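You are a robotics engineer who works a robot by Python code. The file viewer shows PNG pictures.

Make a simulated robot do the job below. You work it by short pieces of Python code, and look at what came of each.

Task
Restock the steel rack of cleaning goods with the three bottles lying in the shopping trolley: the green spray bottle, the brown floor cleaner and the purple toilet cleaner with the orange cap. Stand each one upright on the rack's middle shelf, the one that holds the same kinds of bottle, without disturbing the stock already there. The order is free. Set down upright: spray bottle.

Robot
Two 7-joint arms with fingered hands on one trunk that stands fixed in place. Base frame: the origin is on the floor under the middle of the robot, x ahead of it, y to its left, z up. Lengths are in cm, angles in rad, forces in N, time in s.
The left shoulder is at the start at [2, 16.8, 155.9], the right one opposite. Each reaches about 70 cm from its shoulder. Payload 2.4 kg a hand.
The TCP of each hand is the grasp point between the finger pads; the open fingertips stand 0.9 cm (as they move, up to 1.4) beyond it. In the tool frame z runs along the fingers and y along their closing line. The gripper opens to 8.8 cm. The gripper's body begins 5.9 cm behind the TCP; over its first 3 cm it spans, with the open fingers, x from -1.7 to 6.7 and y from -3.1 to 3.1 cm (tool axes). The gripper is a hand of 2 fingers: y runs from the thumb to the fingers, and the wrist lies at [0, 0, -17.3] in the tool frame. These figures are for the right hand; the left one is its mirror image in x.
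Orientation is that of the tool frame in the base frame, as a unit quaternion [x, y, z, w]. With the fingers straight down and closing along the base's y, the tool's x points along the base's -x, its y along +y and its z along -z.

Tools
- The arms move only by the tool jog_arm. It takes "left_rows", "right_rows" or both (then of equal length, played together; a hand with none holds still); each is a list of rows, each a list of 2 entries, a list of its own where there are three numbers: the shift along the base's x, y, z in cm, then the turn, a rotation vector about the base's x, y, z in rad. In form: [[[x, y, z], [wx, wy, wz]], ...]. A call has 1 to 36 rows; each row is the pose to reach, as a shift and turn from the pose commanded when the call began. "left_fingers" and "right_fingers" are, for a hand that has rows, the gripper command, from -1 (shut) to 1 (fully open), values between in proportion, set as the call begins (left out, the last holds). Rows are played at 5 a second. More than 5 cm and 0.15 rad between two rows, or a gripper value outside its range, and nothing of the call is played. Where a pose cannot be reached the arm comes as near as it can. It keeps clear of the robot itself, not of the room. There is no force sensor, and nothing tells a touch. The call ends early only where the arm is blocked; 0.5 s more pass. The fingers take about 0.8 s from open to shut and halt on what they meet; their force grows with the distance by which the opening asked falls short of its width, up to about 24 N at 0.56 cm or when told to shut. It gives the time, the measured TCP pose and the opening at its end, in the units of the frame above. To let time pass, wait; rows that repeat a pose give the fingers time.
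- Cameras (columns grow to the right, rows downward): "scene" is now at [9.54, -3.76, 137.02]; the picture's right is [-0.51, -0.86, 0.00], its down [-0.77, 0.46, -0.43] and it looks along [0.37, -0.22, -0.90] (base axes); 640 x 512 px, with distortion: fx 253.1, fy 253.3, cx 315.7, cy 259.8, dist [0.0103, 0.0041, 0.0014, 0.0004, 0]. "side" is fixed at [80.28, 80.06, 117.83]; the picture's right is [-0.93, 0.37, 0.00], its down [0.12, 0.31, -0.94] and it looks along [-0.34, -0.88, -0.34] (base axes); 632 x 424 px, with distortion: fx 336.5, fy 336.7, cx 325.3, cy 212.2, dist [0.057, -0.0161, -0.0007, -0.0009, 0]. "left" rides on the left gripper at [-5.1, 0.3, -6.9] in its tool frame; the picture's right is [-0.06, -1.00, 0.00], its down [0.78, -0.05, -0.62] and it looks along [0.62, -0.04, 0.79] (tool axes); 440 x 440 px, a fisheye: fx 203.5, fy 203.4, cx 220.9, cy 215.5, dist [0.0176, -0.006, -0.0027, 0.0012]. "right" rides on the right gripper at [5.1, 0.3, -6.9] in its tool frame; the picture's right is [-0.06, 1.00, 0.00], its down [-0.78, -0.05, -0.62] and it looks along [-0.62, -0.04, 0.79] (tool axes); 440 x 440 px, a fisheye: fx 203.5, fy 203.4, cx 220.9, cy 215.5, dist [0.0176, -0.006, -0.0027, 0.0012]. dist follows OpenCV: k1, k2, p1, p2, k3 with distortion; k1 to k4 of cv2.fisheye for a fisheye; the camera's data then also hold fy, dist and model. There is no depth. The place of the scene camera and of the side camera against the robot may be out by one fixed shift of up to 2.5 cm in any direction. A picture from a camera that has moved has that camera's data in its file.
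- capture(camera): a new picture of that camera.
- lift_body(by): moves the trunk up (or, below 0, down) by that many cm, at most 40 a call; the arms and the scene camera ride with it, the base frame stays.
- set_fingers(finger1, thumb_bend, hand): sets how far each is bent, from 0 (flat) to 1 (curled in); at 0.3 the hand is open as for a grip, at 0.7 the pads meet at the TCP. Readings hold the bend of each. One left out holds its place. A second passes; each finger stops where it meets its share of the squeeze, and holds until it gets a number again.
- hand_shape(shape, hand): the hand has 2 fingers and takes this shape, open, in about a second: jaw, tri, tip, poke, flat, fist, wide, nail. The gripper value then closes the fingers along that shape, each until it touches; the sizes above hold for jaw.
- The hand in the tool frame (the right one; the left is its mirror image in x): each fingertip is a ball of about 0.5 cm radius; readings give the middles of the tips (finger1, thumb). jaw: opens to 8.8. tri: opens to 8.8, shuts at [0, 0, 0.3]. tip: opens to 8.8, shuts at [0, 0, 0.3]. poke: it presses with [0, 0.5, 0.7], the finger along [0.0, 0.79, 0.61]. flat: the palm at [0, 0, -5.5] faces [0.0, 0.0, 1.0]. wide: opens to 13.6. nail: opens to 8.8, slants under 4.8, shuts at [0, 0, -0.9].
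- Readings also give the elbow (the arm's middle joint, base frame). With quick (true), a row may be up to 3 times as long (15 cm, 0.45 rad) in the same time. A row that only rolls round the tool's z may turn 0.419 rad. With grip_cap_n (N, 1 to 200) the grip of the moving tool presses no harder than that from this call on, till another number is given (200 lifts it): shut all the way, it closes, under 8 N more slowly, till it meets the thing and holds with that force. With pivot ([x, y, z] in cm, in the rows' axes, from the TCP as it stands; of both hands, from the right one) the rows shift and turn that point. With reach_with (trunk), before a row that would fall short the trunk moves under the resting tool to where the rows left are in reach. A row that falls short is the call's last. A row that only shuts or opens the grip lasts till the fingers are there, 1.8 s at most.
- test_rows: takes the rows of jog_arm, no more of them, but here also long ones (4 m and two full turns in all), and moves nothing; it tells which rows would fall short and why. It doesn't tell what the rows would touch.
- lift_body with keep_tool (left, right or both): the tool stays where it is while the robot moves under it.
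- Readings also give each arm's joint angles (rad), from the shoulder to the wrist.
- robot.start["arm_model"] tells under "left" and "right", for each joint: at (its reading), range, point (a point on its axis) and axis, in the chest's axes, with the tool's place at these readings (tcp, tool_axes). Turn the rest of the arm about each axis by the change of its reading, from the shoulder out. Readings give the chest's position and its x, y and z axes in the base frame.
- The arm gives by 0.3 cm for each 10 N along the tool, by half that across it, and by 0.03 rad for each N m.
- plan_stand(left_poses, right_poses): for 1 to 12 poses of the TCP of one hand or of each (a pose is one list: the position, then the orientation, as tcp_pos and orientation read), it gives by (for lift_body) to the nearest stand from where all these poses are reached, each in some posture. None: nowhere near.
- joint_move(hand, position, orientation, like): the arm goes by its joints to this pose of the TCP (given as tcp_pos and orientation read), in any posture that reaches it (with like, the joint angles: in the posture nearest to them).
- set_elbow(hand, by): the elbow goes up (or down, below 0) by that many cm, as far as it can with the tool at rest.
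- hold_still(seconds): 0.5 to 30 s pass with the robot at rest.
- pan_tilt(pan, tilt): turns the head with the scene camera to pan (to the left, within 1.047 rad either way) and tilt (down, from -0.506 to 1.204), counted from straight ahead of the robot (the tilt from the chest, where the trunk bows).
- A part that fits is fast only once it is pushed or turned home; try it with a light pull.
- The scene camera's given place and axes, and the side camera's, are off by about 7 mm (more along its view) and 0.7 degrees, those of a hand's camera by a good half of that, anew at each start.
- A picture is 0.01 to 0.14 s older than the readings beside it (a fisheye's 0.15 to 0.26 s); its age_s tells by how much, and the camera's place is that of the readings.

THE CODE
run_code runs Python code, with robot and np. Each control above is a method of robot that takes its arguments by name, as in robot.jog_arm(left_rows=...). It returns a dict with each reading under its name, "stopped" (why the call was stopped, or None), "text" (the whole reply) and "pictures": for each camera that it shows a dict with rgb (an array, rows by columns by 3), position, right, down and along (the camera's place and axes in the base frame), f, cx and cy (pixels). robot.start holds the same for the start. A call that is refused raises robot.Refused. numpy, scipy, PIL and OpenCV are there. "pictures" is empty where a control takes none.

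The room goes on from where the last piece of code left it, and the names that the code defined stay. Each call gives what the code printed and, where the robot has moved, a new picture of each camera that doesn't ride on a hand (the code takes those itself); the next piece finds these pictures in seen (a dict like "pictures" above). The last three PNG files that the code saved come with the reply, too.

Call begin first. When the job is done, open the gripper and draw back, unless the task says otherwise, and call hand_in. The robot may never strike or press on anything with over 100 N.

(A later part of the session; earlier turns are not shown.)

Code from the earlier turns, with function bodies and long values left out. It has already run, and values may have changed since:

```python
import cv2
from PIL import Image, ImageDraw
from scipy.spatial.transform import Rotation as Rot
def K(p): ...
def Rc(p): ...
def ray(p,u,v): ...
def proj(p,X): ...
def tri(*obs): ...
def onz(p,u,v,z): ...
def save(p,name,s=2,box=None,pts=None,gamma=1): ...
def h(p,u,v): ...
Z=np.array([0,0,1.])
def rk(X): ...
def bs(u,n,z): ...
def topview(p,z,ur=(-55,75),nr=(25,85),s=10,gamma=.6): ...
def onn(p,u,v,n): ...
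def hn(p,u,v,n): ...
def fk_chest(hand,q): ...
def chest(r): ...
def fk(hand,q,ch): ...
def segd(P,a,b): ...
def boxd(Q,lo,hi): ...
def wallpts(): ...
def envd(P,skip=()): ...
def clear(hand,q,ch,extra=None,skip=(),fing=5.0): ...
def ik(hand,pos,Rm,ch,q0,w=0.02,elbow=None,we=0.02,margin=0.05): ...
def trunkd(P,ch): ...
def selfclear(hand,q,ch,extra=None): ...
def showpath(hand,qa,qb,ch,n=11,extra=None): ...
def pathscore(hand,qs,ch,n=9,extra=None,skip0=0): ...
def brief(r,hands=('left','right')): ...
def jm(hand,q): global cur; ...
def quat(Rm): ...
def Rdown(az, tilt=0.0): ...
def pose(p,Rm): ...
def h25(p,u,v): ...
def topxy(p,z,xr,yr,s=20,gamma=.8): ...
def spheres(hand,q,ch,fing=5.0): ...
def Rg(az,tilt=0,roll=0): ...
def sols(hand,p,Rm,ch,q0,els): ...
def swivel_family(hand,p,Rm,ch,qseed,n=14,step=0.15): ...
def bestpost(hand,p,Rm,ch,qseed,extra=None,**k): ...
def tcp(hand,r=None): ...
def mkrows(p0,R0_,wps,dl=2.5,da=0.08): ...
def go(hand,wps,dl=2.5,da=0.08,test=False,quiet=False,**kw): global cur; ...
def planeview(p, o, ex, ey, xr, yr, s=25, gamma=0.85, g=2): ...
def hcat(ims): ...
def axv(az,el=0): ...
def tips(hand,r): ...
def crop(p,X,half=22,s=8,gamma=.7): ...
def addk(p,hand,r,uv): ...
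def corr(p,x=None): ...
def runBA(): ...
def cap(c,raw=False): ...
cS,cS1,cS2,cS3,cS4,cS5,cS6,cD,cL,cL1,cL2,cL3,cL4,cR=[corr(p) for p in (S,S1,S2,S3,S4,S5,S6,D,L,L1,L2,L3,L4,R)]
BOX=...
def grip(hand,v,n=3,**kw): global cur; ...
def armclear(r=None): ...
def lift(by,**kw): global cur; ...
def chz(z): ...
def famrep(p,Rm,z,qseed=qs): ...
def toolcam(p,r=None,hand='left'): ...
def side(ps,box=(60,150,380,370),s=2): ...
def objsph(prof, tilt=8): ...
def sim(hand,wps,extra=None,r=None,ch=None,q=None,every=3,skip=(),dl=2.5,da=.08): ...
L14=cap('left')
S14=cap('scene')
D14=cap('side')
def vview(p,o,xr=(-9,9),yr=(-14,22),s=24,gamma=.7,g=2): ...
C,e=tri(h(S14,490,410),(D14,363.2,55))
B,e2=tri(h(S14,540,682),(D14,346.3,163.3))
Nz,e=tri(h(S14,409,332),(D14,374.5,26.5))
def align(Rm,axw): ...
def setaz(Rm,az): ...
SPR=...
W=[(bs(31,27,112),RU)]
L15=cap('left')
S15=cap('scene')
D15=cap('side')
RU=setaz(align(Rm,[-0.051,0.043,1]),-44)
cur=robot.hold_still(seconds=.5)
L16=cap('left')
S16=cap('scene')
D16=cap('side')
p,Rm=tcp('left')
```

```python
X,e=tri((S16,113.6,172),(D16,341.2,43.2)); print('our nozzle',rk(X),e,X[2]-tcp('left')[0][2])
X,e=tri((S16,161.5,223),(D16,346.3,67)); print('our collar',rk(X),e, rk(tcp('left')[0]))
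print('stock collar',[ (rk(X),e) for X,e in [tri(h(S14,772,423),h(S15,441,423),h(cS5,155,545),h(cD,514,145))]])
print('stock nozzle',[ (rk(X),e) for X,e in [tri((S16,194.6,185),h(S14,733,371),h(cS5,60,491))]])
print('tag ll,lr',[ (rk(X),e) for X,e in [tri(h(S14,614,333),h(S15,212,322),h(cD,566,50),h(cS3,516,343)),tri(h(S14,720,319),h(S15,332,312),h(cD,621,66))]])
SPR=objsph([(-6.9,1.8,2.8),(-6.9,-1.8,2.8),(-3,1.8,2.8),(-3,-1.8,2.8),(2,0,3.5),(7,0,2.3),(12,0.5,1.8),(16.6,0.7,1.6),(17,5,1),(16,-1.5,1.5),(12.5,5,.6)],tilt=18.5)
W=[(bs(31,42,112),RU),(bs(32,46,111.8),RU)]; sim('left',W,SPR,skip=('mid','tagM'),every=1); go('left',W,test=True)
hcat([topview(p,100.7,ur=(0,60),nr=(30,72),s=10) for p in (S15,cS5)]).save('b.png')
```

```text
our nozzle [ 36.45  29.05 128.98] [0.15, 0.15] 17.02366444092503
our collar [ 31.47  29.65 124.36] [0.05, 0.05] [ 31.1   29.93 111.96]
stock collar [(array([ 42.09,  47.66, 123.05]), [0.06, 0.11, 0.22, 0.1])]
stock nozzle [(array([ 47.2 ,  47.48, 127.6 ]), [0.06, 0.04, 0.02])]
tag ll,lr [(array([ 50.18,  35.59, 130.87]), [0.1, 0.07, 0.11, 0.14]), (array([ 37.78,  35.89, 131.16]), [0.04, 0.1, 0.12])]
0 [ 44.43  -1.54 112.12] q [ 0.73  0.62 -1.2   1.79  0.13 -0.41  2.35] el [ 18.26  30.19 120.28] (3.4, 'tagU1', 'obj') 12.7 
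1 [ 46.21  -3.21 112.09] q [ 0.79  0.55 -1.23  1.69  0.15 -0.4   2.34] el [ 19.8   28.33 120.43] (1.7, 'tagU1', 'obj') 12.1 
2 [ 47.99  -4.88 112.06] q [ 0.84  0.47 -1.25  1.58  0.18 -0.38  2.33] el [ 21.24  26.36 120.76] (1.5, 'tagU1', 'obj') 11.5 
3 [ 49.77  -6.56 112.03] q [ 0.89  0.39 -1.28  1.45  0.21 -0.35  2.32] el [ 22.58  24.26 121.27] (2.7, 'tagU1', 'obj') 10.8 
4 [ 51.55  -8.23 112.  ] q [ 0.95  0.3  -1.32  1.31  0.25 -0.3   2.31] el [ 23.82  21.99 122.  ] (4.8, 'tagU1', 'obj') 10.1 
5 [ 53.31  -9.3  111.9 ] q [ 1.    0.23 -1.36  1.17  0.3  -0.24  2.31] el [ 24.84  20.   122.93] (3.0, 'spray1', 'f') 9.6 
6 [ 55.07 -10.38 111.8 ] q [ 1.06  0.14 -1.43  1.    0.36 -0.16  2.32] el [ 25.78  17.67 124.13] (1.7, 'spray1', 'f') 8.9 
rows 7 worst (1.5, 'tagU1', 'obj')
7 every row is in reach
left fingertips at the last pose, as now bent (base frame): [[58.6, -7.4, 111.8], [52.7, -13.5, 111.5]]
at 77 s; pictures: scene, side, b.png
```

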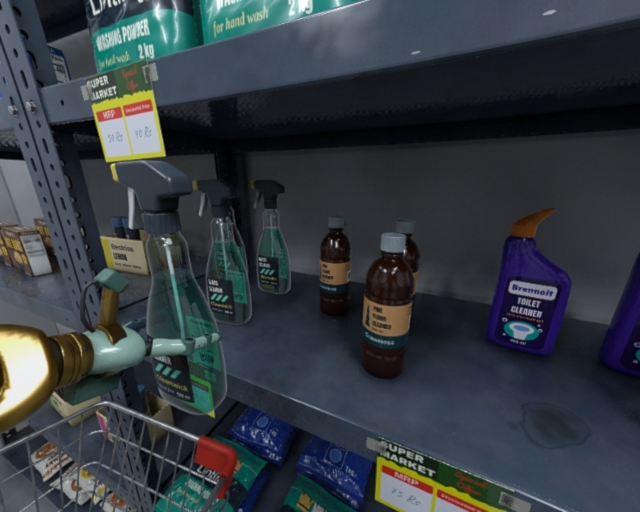

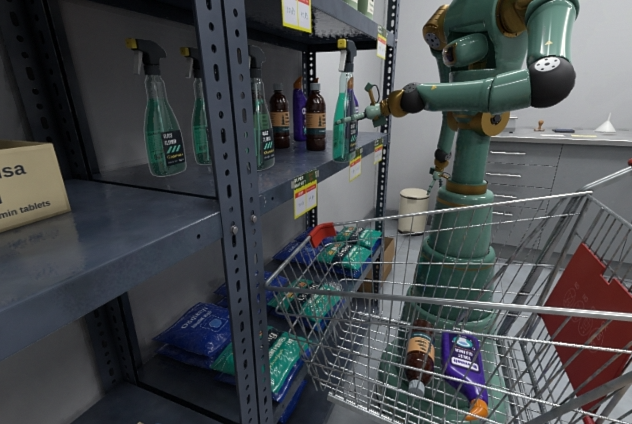

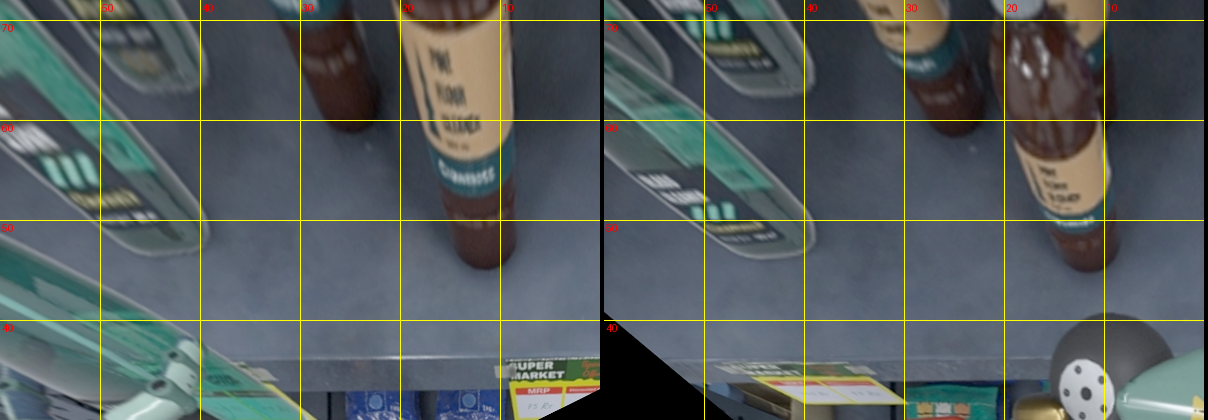

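```python
BOX['spray1']=([37.6,44.9,100],[47.6,50.5,128.7]); BOX['spray2']=([37.6,61,100],[62,67,128.7]); BOX['brown1']=([8.2,44.3,100],[14.8,50.9,121.6]); BOX['mid']=([-47,36.2,95.5],[190,80,100.7])
go('left',[(bs(29.5,33,112),RU),(bs(29.5,40,112),RU),(bs(30.7,47,111.7),RU)],dl=1.3)
cur=robot.hold_still(seconds=.5)
L17=cap('left'); S17=cap('scene'); D17=cap('side'); side([L16,L17]).save('a.png')
p,Rm=tcp('left'); print(rk(p)); hcat([vview(S17,p,xr=(-12,12)),vview(D17,p,xr=(-12,12))]).save('c.png')
```

```text
t 81.5 stopped None chest [0.59, -0.1, 137.09] pitch 0.013 [-60.0, 25.0]
  left [54.71, -12.07, 111.72] [0.315, 0.752, -0.207, 0.541] gap 7.47 q [1.03, 0.099, -1.37, 1.002, 0.342, -0.201, 2.265] el [25.59, 16.96, 123.4] (1.5, 'spray1', 'f')
   err [-0.13 -0.07  0.02] [ 0.02  0.13 -0.25]
[ 30.58  46.97 111.72]
right dir [-0.17 -0.98  0.  ]
right dir [-0.96  0.26  0.  ]
at 82 s; pictures: scene, side, a.png, c.png
```

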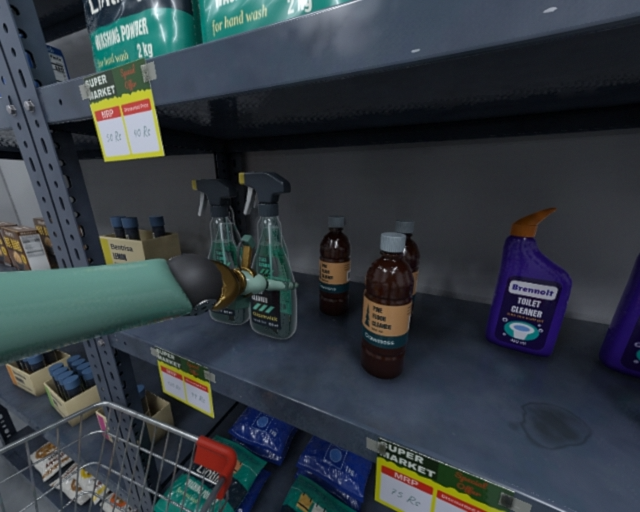

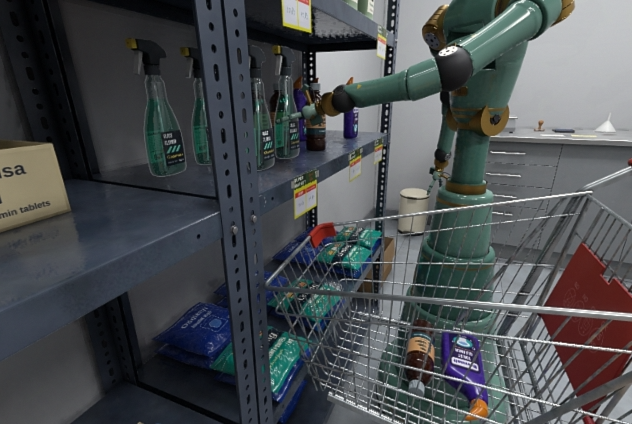

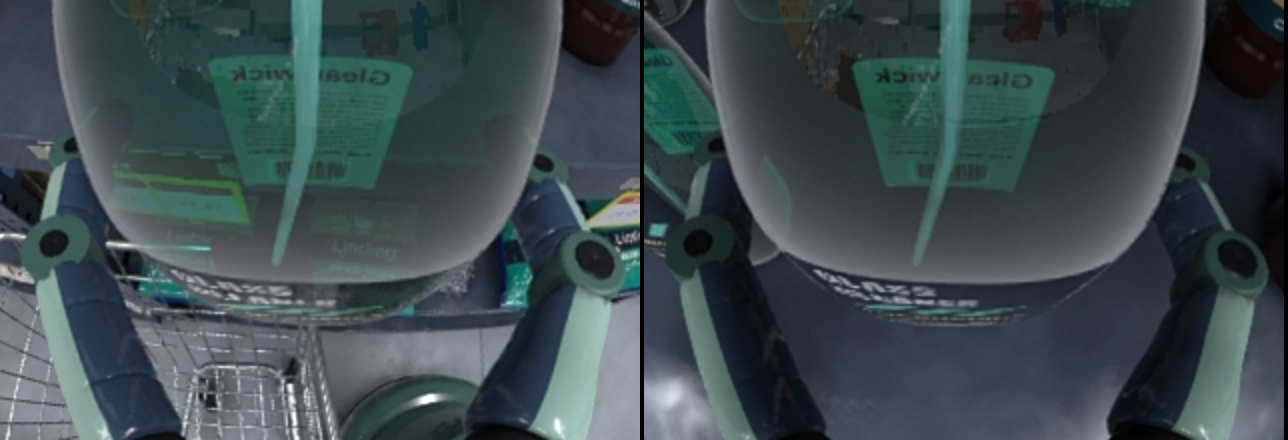

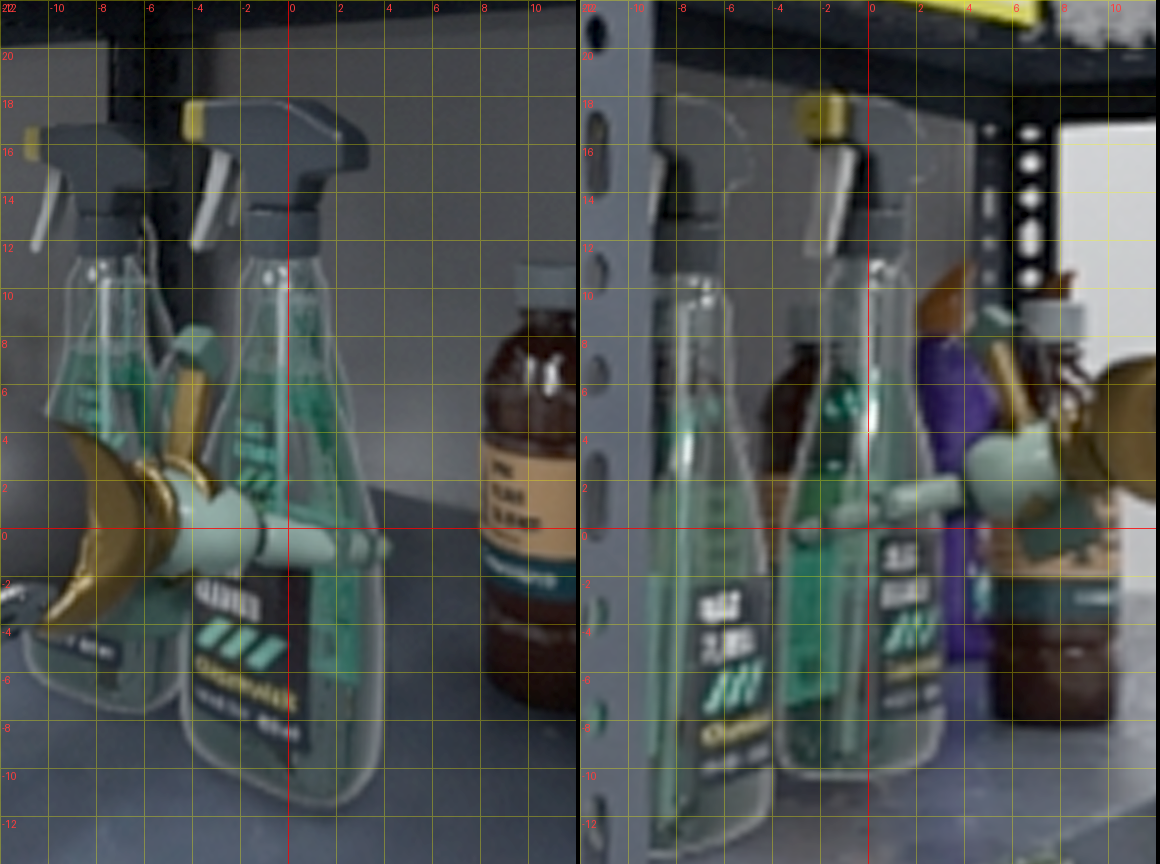

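```python
def patchshift(p,q,box):
    a=cv2.cvtColor(p['rgb'],cv2.COLOR_RGB2GRAY).astype(np.float32); b=cv2.cvtColor(q['rgb'],cv2.COLOR_RGB2GRAY).astype(np.float32)
    t=a[box[1]:box[3],box[0]:box[2]]; m=14; s=b[box[1]-m:box[3]+m,box[0]-m:box[2]+m]
    t=cv2.resize(t,None,fx=4,fy=4,interpolation=cv2.INTER_CUBIC); s=cv2.resize(s,None,fx=4,fy=4,interpolation=cv2.INTER_CUBIC)
    r=cv2.matchTemplate(s,t,cv2.TM_CCOEFF_NORMED); _,v,_,l=cv2.minMaxLoc(r); return (l[0]/4-m,l[1]/4-m,round(v,2))
for dz in (0.6,0.4,0.35):
    cur=robot.jog_arm(left_rows=[[[0,0,-dz/2],[0,0,0]],[[0,0,-dz],[0,0,0]]]); robot.hold_still(seconds=.5)
    Lx=cap('left'); Sx=cap('scene')
    print(cur['left_tcp_pos'],cur['left_finger_gap'],cur['stopped'],'in hand',patchshift(L17,Lx,(175,175,260,250)),'head in scene',patchshift(S17,Sx,(238,170,292,198)))
side([L17,Lx]).save('a.png')
```

```text
[54.97, -12.0, 111.0] 7.46 None in hand (0.0, 0.0, 0.99) head in scene (0.25, 4.0, 0.99)
[54.92, -12.22, 110.76] 7.46 None in hand (0.0, -0.25, 0.98) head in scene (0.75, 6.5, 0.98)
[54.87, -12.04, 110.59] 7.46 None in hand (-0.75, -1.0, 0.95) head in scene (-0.75, 7.25, 0.98)
at 85 s; pictures: scene, side, a.png
```

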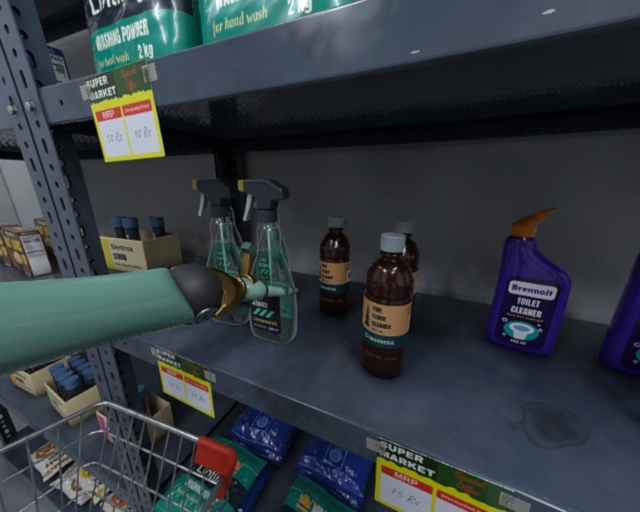

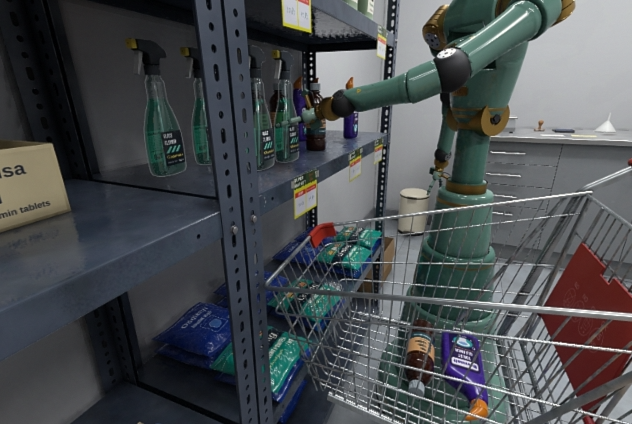

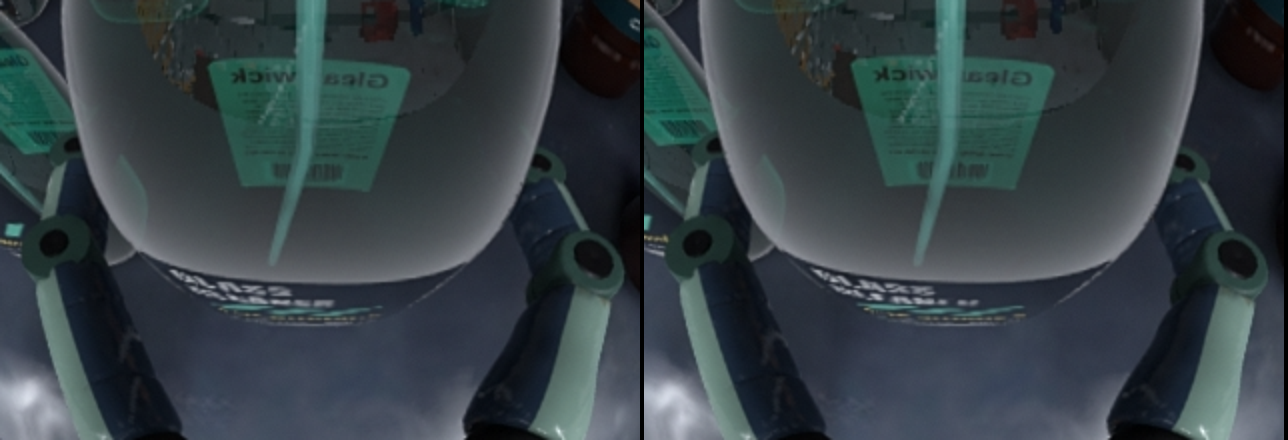

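```python
Sa=cap('scene')
grip('left',0.22,n=3); Sb=cap('scene'); print(patchshift(Sa,Sb,(238,177,292,205)))
grip('left',0.40,n=3); robot.hold_still(seconds=1); Sb=cap('scene'); print(patchshift(Sa,Sb,(238,177,292,205)))
Lx=cap('left'); save(Lx,'a.png',2,gamma=.7)
```

```text
grip 0.22 8.61 [[0.02, 5.07, 0.22], [0.0, -4.27, 0.42]] [0.27, 0.34] None
(-0.25, 0.0, 0.99)
grip 0.4 9.49 [[0.05, 5.26, 0.16], [-0.07, -5.23, 0.07]] [0.25, 0.22] None
(-0.25, 0.0, 0.99)
at 89 s; pictures: scene, side, a.png
```

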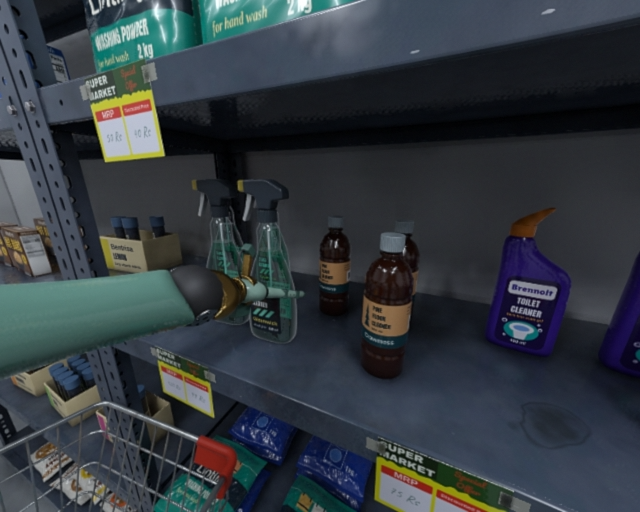

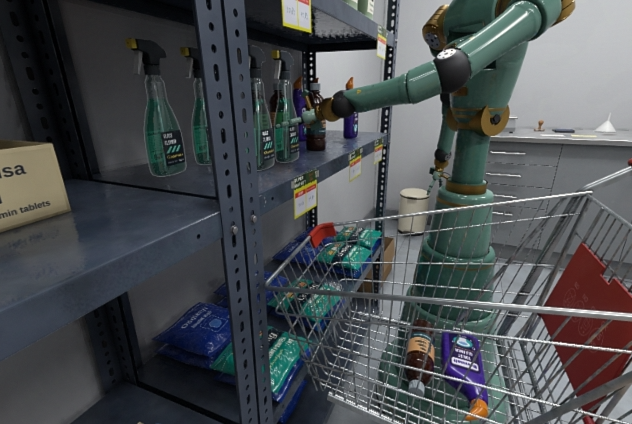

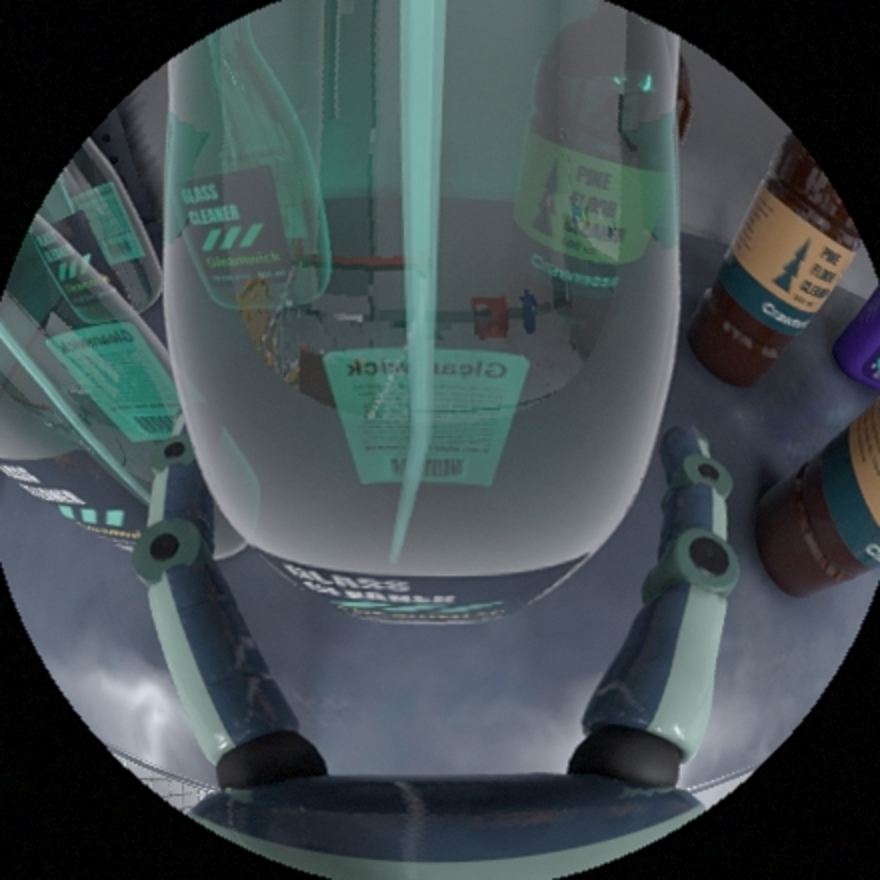

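```python
p,Rm=tcp('left')
go('left',[(p-Rm[:,2]*6+Rm[:,1]*.15,Rm)],dl=1.2)
Lx=cap('left'); save(Lx,'a.png',2,gamma=.7)
go('left',[(bs(32,28,114),Rm)],dl=2.5)
robot.hold_still(seconds=.5); S18=cap('scene'); L18=cap('left'); print(patchshift(Sa,S18,(238,177,292,205))); save(L18,'b.png',2,gamma=.7)
```

```text
t 90.2 stopped None chest [0.39, -0.12, 137.13] pitch 0.012 [-60.0, 25.0]
  left [50.82, -8.03, 112.37] [0.314, 0.752, -0.206, 0.541] gap 9.47 q [0.93, 0.33, -1.302, 1.396, 0.234, -0.351, 2.32] el [23.68, 22.94, 121.62] (3.6, 'spray1', 'f')
   err [-0.17 -0.06  0.03] [ 0.02 -0.01  0.15]
t 92.6 stopped None chest [0.39, 0.16, 137.19] pitch 0.012 [-60.0, 25.0]
  left [42.36, 2.31, 113.92] [0.314, 0.752, -0.206, 0.541] gap 9.47 q [0.733, 0.801, -1.206, 1.969, 0.161, -0.421, 2.384] el [16.69, 34.25, 122.47] (14.7, 'mid', 'f')
   err [-0.09 -0.15 -0.08] [ 0.02 -0.01  0.15]
(0.5, 0.75, 0.99)
at 93 s; pictures: scene, side, a.png, b.png
```

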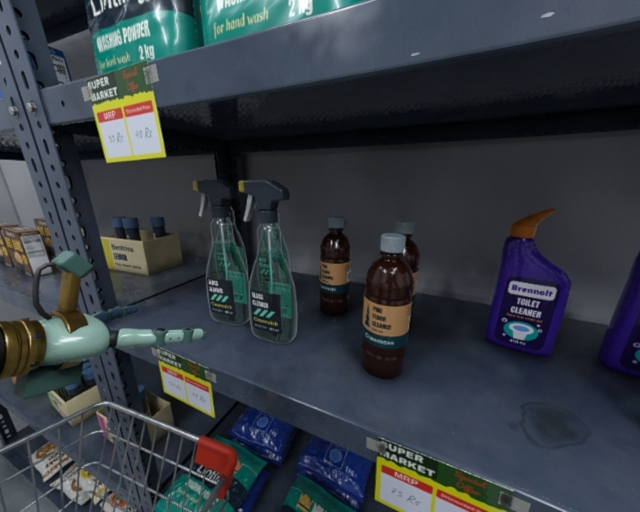

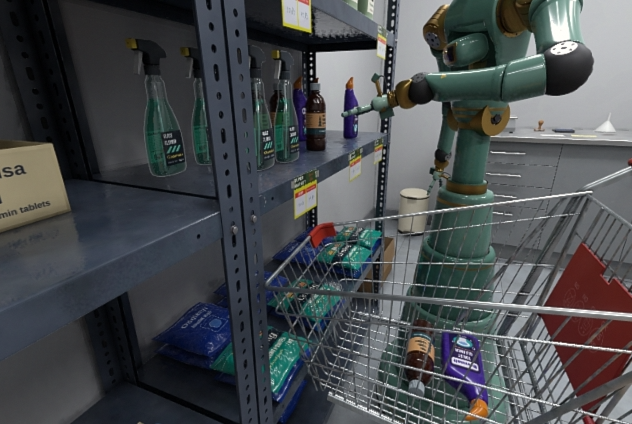

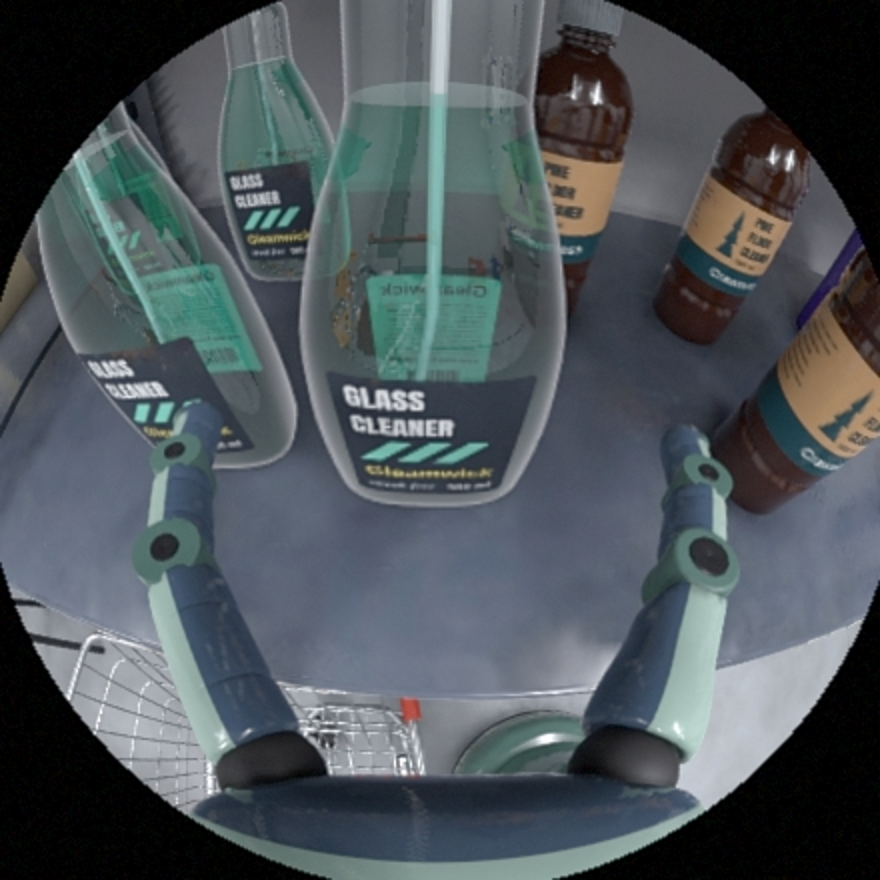

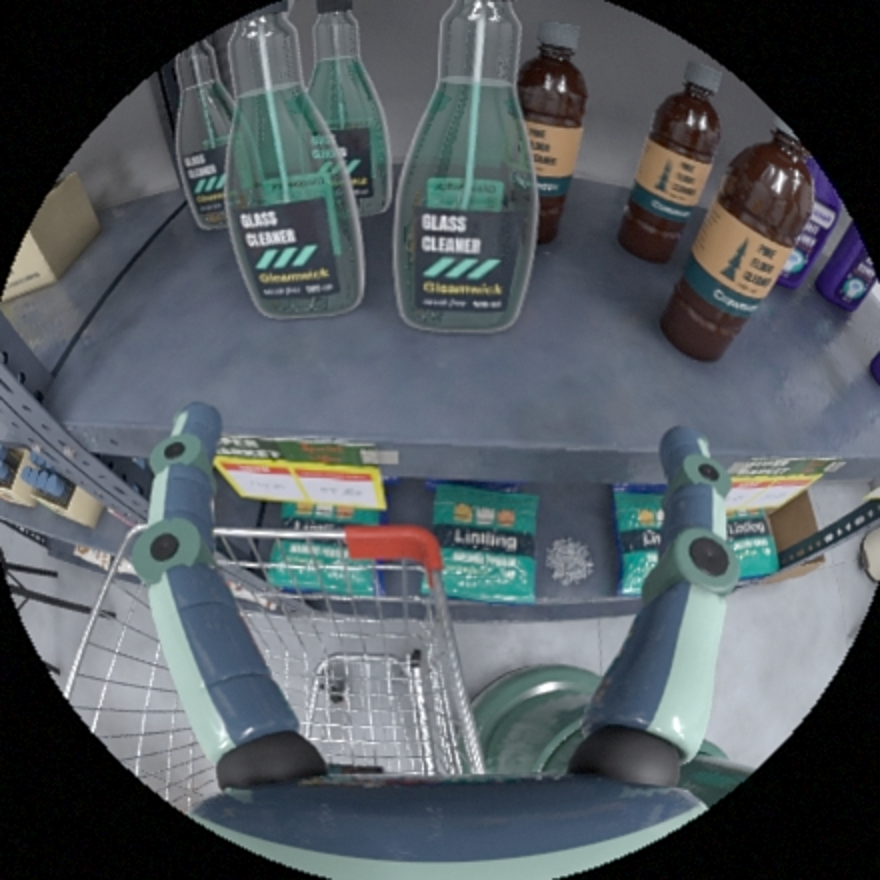

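```python
BOX['spray3']=([26.4,43.9,100],[36.4,49.5,128.7])
a=axv(50); rt=np.cross(a,Z); PB=np.array([29,21.3,60.9])+9.8*a+0.45*rt; print(PB)
RB=Rg(50,-4,-2)
for z,dz in [(127,14),(124,11),(121,8),(118,5),(115,2),(115,0),(116.5,0),(113.5,0)]: famrep(PB+[0,0,dz],RB,z)
W=[([46,16,112],Rg(-10,65,0)),([43,23,105],Rg(20,30,0)),(PB+[0,0,30],RB)]
sim('left',W,dl=3,da=.1)
```

```text
[35.64 28.52 60.9 ]
127 [35.64 28.52 74.9 ] q4 0.79 ['-2.5/2.38:15.6', '-2.3/2.46:15.6', '-2.1/2.52:15.5', '-1.9/2.55:15.2', '-1.7/2.57:14.8', '-1.5/2.56:14.3', '-1.2/2.54:13.5', '-1.0/2.51:12.4', '-0.8/2.46:11.1', '-0.6/2.40:9.6', '-0.3/2.33:8.3']
124 [35.64 28.52 71.9 ] q4 0.81 ['-2.5/2.39:14.5', '-2.3/2.47:14.4', '-2.1/2.53:14.3', '-1.9/2.57:14.0', '-1.7/2.58:13.4', '-1.5/2.58:12.7', '-1.2/2.56:11.8', '-1.0/2.52:10.3', '-0.8/2.47:8.8', '-0.6/2.41:7.3', '-0.3/2.34:5.8']
121 [35.64 28.52 68.9 ] q4 0.83 ['-2.5/2.41:13.5', '-2.3/2.49:13.4', '-2.1/2.55:13.1', '-1.9/2.58:12.8', '-1.7/2.60:11.9', '-1.5/2.59:10.8', '-1.2/2.57:9.6', '-1.0/2.53:8.3', '-0.8/2.48:6.8', '-0.6/2.42:5.2', '-0.3/2.35:3.6']
118 [35.64 28.52 65.9 ] q4 0.85 ['-2.5/2.42:12.3', '-2.3/2.51:11.8', '-2.1/2.57:11.3', '-1.9/2.60:10.5', '-1.7/2.61:9.7', '-1.5/2.61:8.7', '-1.2/2.58:7.6', '-1.0/2.55:6.3', '-0.8/2.50:4.9', '-0.6/2.43:3.4', '-0.4/2.36:2.0']
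115 [35.64 28.52 62.9 ] q4 0.88 ['-2.5/2.45:9.8', '-2.3/2.53:9.4', '-2.1/2.59:8.9', '-1.9/2.62:8.3', '-1.7/2.63:7.5', '-1.5/2.63:6.5', '-1.2/2.60:5.4', '-1.0/2.56:4.2', '-0.8/2.51:3.0', '-0.6/2.44:1.7', '-0.3/2.37:0.3']
115 [35.64 28.52 60.9 ] q4 0.68 ['-2.5/2.29:7.8', '-2.3/2.37:7.5', '-2.1/2.43:7.1', '-1.9/2.47:6.6', '-1.7/2.49:5.9', '-1.5/2.50:5.2', '-1.2/2.48:4.3', '-1.0/2.45:3.5', '-0.8/2.41:2.5', '-0.6/2.35:1.5', '-0.4/2.29:0.4']
116.5 [35.64 28.52 60.9 ] q4 0.41 ['-2.5/2.11:5.7', '-2.3/2.17:5.6', '-2.1/2.22:5.4', '-1.9/2.26:5.2', '-1.7/2.28:4.8', '-1.5/2.29:4.5', '-1.3/2.29:4.1', '-1.1/2.28:3.6', '-0.8/2.26:3.2', '-0.6/2.22:2.7', '-0.4/2.18:2.3']
113.5 [35.64 28.52 60.9 ] q4 0.85 ['-2.5/2.42:8.2', '-2.3/2.51:7.8', '-2.1/2.57:7.3', '-1.9/2.60:6.7', '-1.7/2.62:6.0', '-1.5/2.61:5.2', '-1.2/2.58:4.2', '-1.0/2.54:3.0', '-0.8/2.49:1.8', '-0.6/2.43:0.5', '-0.3/2.35:-0.6']
0 [ 42.55   4.31 113.75] q [ 0.68  0.82 -1.15  1.98  0.12 -0.47  2.43] el [ 15.38  34.87 122.09] (14.8, 'mid', 'f') 14.6 
3 [ 44.28  10.16 112.88] q [ 0.57  0.86 -1.01  1.99  0.02 -0.63  2.57] el [ 13.4   35.77 121.56] (15.2, 'mid', 'f') 14.8 
6 [ 46.  16. 112.] q [ 0.51  0.87 -0.92  1.95 -0.03 -0.78  2.68] el [ 12.57  36.12 121.41] (15.9, 'mid', 'f') 14.8 
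9 [ 44.88  18.62 109.38] q [ 0.55  0.87 -0.92  1.93  0.18 -1.02  2.69] el [ 13.12  36.05 121.7 ] (15.8, 'tagM', 'f') 14.9 
12 [ 43.75  21.25 106.75] q [ 0.58  0.84 -0.91  1.86  0.37 -1.22  2.7 ] el [ 14.    35.51 121.7 ] (16.3, 'tagM', 'f') 14.7 
15 [ 42.08  23.69 103.24] q [ 0.58  0.81 -0.87  1.72  0.54 -1.32  2.73] el [ 14.31  34.94 121.27] (17.6, 'tagM', 'f') 14.4 
18 [39.32 25.76 97.95] q [ 0.51  0.79 -0.83  1.54  0.71 -1.27  2.75] el [ 13.33  34.65 120.24] (17.5, 'trolley', 'box') 14.1 
21 [36.56 27.83 92.66] q [ 0.47  0.74 -0.77  1.27  0.91 -1.23  2.69] el [ 13.08  33.55 119.01] (15.7, 'trolley', 'box') 13.4 
22 [35.64 28.52 90.9 ] q [ 0.46  0.7  -0.75  1.15  0.97 -1.21  2.64] el [ 13.31  32.88 118.54] (15.3, 'trolley', 'box') 13.0 
rows 23 worst (14.8, 'mid', 'f')
at 93 s; pictures: none, as the robot has not moved
```

```python
robot.pan_tilt(pan=0.65,tilt=1.0)
go('left',W,dl=3,da=.1)
cur=robot.hand_shape(shape='jaw',hand='left'); grip('left',0.68)
go('left',[(PB+[0,0,24],RB)])
lift(-13)
cur=robot.set_elbow(hand='left',by=8); brief(cur,('left',)); print(armclear())
go('left',[(PB+[0,0,11],RB)])
robot.hold_still(seconds=.5); L19=cap('left'); save(L19,'a.png',2.5)
planeview(L19,PB+[0,0,.5],rt,a,(-16,8),(-12,14),s=30).save('b.png')
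```

```text
t 99.8 stopped None chest [0.39, 0.21, 137.18] pitch 0.012 [-60.0, 25.0]
  left [35.68, 28.72, 90.9] [-0.419, 0.907, -0.032, -0.026] gap 9.46 q [0.428, 0.695, -0.682, 1.164, 0.935, -1.239, 2.615] el [13.17, 32.59, 117.82] (15.5, 'trolley', 'box')
   err [0.04 0.2  0.  ] [-0.24  0.1  -0.34]
grip 0.68 7.4 [[0.0, 4.19, 0.42], [-0.03, -4.19, 0.39]] [0.36, 0.37] None
t 103.1 stopped None chest [0.41, 0.17, 137.18] pitch 0.012 [-60.0, 25.0]
  left [35.63, 28.37, 84.85] [-0.42, 0.907, -0.031, -0.025] gap 7.39 q [0.487, 0.517, -0.696, 0.771, 0.911, -1.056, 2.433] el [15.21, 28.65, 116.41] (13.4, 'trolley', 'box')
   err [-0.01 -0.15 -0.05] [-0.08  0.05 -0.24]
t 105.3 stopped None chest [1.04, -0.03, 124.22] pitch 0.039 [-47.0, 38.0]
  left [35.74, 28.64, 72.01] [-0.421, 0.906, -0.031, -0.025] gap 7.39 q [0.387, 0.374, -0.202, 0.838, 0.536, -1.199, 2.293] el [14.18, 26.05, 100.97] (4.8, 'trolley', 'upper')
   arm-trolley 4.8 right [-20.04, -38.21, 64.33] (17.1, 'postR', 'box')
t 107.3 stopped None chest [1.09, -0.02, 124.2] pitch 0.039 [-47.0, 38.0]
  left [35.82, 28.55, 71.9] [-0.42, 0.907, -0.032, -0.024] gap 7.39 q [0.908, 0.653, -1.85, 0.833, 1.723, -0.677, 2.594] el [20.17, 31.04, 108.81] (10.8, 'trolley', 'box')
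13.9
t 108.1 stopped None chest [1.07, -0.01, 124.2] pitch 0.039 [-47.0, 38.0]
  left [35.54, 28.58, 72.01] [-0.423, 0.905, -0.029, -0.025] gap 7.39 q [0.906, 0.654, -1.848, 0.836, 1.714, -0.681, 2.606] el [20.17, 31.04, 108.81] (10.7, 'trolley', 'box')
   err [-0.1   0.06  0.11] [0.13 0.16 0.17]
at 109 s; pictures: scene, side, a.png, b.png
```

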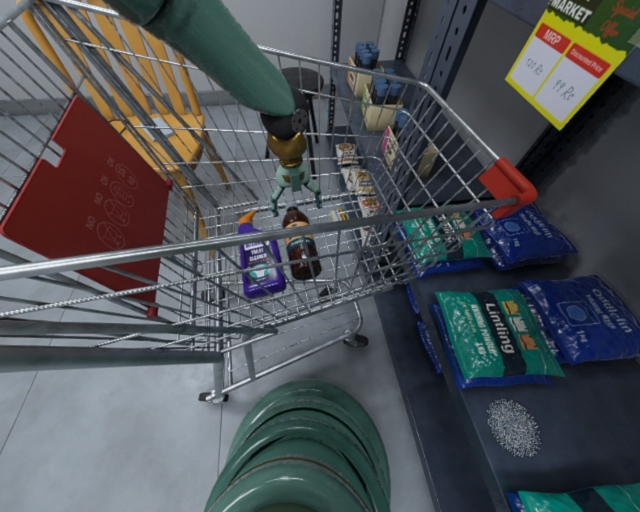

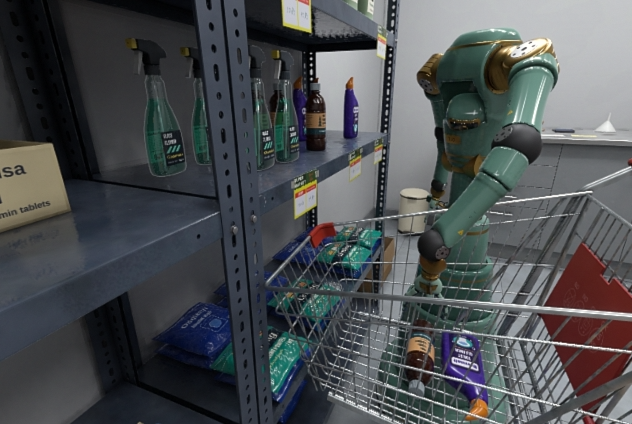

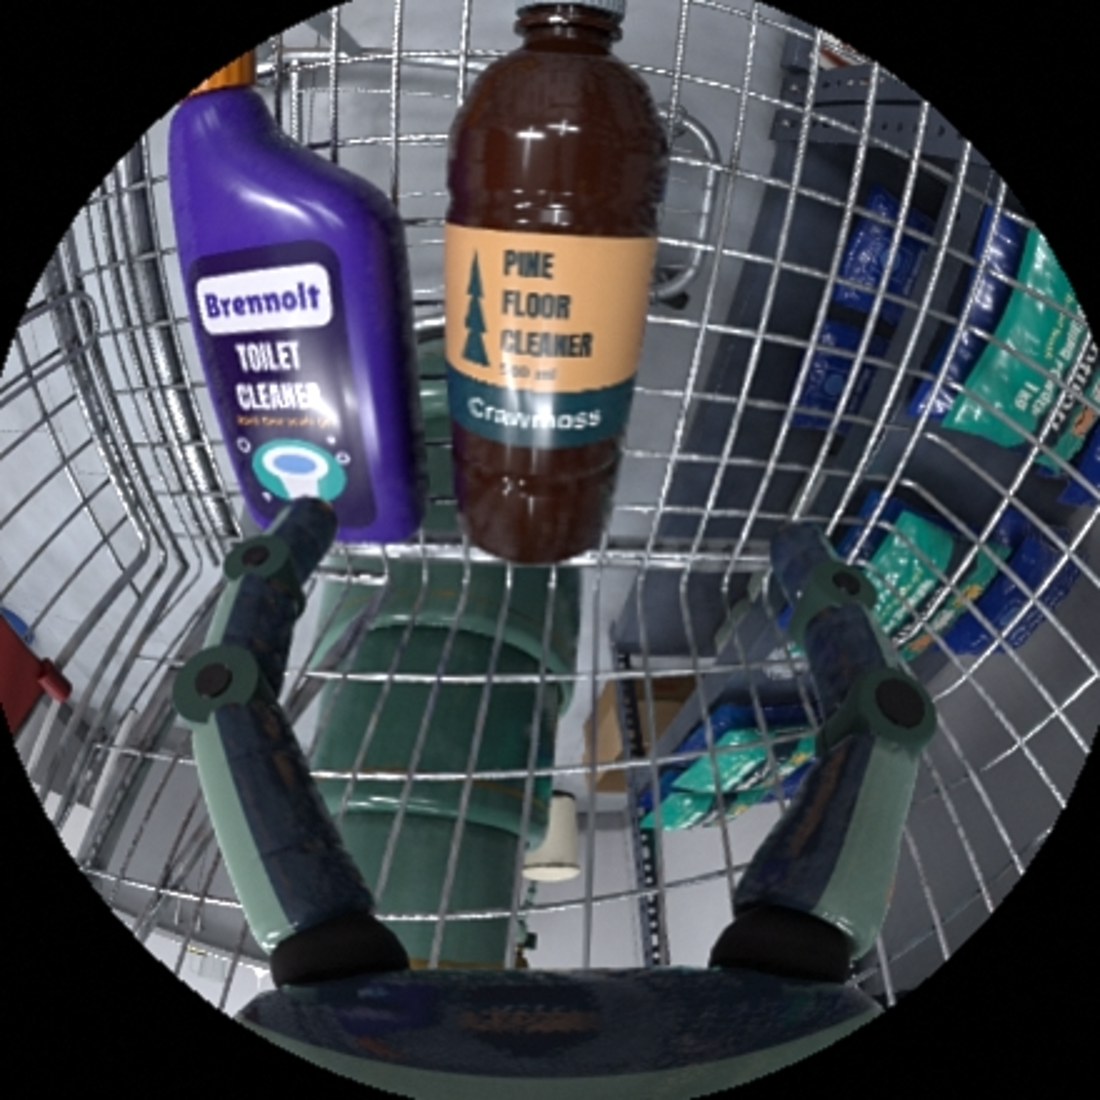

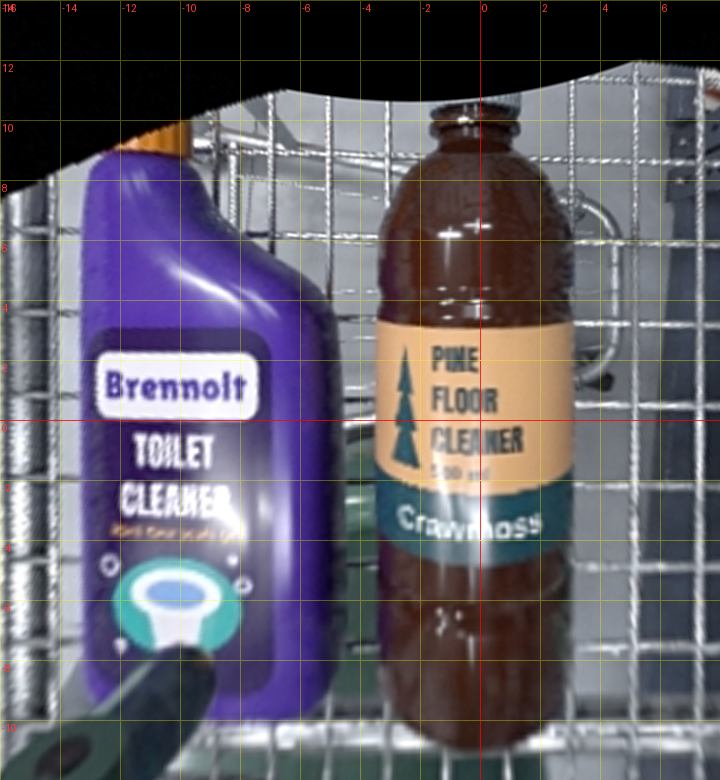

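```python
def elbowup(target=-2.2):
    global cur
    p,Rm=tcp('left'); c=chest(cur); q=np.array(cur['left_joint angles']); pts,_,t,R_=fk('left',q,c)
    fam,err=swivel_family('left',t,R_,c,q,n=25,step=.15)
    fam=[f for f in fam if f[2]<=q[2]+1e-3]; qt=min(fam,key=lambda f:abs(f[2]-target)); by=fk('left',qt,c)[0][3][2]-pts[3][2]
    if by>0.5: cur=robot.set_elbow(hand='left',by=float(by))
    print('   elbowup',round(by,1),cur['left_joint angles'],cur['left_tcp_pos'],armclear())
elbowup(); lift(-3.5); elbowup()
go('left',[(PB+[0,0,8.5],RB)]); lift(-3); elbowup()
go('left',[(PB+[0,0,7],RB)]); lift(-2.7); elbowup()
go('left',[(PB+[0,0,3.8],RB)])
robot.hold_still(seconds=.5); L20=cap('left'); save(L20,'a.png',2.5)
planeview(L20,PB+[0,0,.3],rt,a,(-10,8),(-10,8),s=40,g=1).save('b.png'); print((tips('left',cur)-PB)@rt)
```

```text
elbowup 1.2 [0.99, 0.632, -2.063, 0.845, 1.894, -0.607, 2.585] [35.55, 28.55, 72.05] 14.3
t 110.3 stopped None chest [1.36, 0.07, 120.49] pitch 0.051 [-43.5, 41.5]
  left [35.69, 28.44, 68.47] [-0.424, 0.905, -0.028, -0.026] gap 7.39 q [0.613, 0.649, -1.105, 0.874, 1.175, -0.937, 2.588] el [16.62, 31.51, 101.8] (8.6, 'trolley', 'upper')
   arm-trolley 8.6 right [-20.04, -38.03, 60.81] (17.2, 'postR', 'box')
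   elbowup 4.9 [1.002, 0.644, -2.065, 0.873, 1.869, -0.599, 2.611] [35.68, 28.42, 68.45] 12.9
t 112.5 stopped None chest [1.22, -0.09, 120.71] pitch 0.051 [-43.5, 41.5]
  left [35.61, 28.56, 69.35] [-0.421, 0.906, -0.031, -0.022] gap 7.39 q [1.038, 0.681, -2.082, 0.946, 1.827, -0.592, 2.656] el [21.19, 31.93, 107.25] (10.1, 'trolley', 'box')
   err [-0.03  0.04 -0.05] [ 0.06 -0.26 -0.07]
t 114.1 stopped None chest [1.67, 0.01, 117.66] pitch 0.062 [-40.5, 44.5]
  left [35.42, 28.68, 66.37] [-0.421, 0.906, -0.031, -0.022] gap 7.39 q [0.621, 0.705, -1.134, 0.97, 1.178, -0.935, 2.637] el [16.09, 32.31, 99.39] (7.2, 'trolley', 'upper')
   arm-trolley 7.2 right [-19.97, -38.04, 57.88] (17.2, 'postR', 'box')
   elbowup 5.4 [1.061, 0.691, -2.105, 0.976, 1.82, -0.576, 2.679] [35.46, 28.7, 66.36] 11.8
t 116.3 stopped None chest [1.59, -0.01, 117.64] pitch 0.062 [-40.5, 44.5]
  left [35.7, 28.37, 67.83] [-0.419, 0.907, -0.03, -0.022] gap 7.39 q [1.122, 0.731, -2.135, 1.075, 1.763, -0.585, 2.758] el [21.7, 33.36, 105.68] (9.7, 'trolley', 'box')
   err [ 0.06 -0.15 -0.07] [ 0.16 -0.22 -0.33]
t 117.3 stopped None chest [1.93, -0.05, 114.91] pitch 0.074 [-37.8, 47.2]
  left [35.62, 28.5, 65.15] [-0.42, 0.907, -0.03, -0.029] gap 7.39 q [0.656, 0.77, -1.176, 1.086, 1.192, -0.969, 2.705] el [16.54, 33.72, 97.79] (6.2, 'trolley', 'upper')
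   arm-trolley 6.2 right [-20.02, -38.08, 55.17] (17.2, 'postR', 'box')
   elbowup 5.6 [1.126, 0.747, -2.105, 1.091, 1.744, -0.604, 2.761] [35.84, 28.28, 65.14] 10.4
t 119.3 stopped None chest [1.96, -0.04, 114.88] pitch 0.075 [-37.8, 47.2]
  left [35.42, 28.76, 64.78] [-0.423, 0.905, -0.031, -0.021] gap 7.39 q [1.114, 0.749, -2.107, 1.084, 1.73, -0.585, 2.773] el [21.47, 33.36, 102.54] (9.3, 'trolley', 'box')
   err [-0.22  0.24  0.08] [ 0.11 -0.35  0.19]
[-4.5   3.87]
at 120 s; pictures: scene, side, a.png, b.png
```

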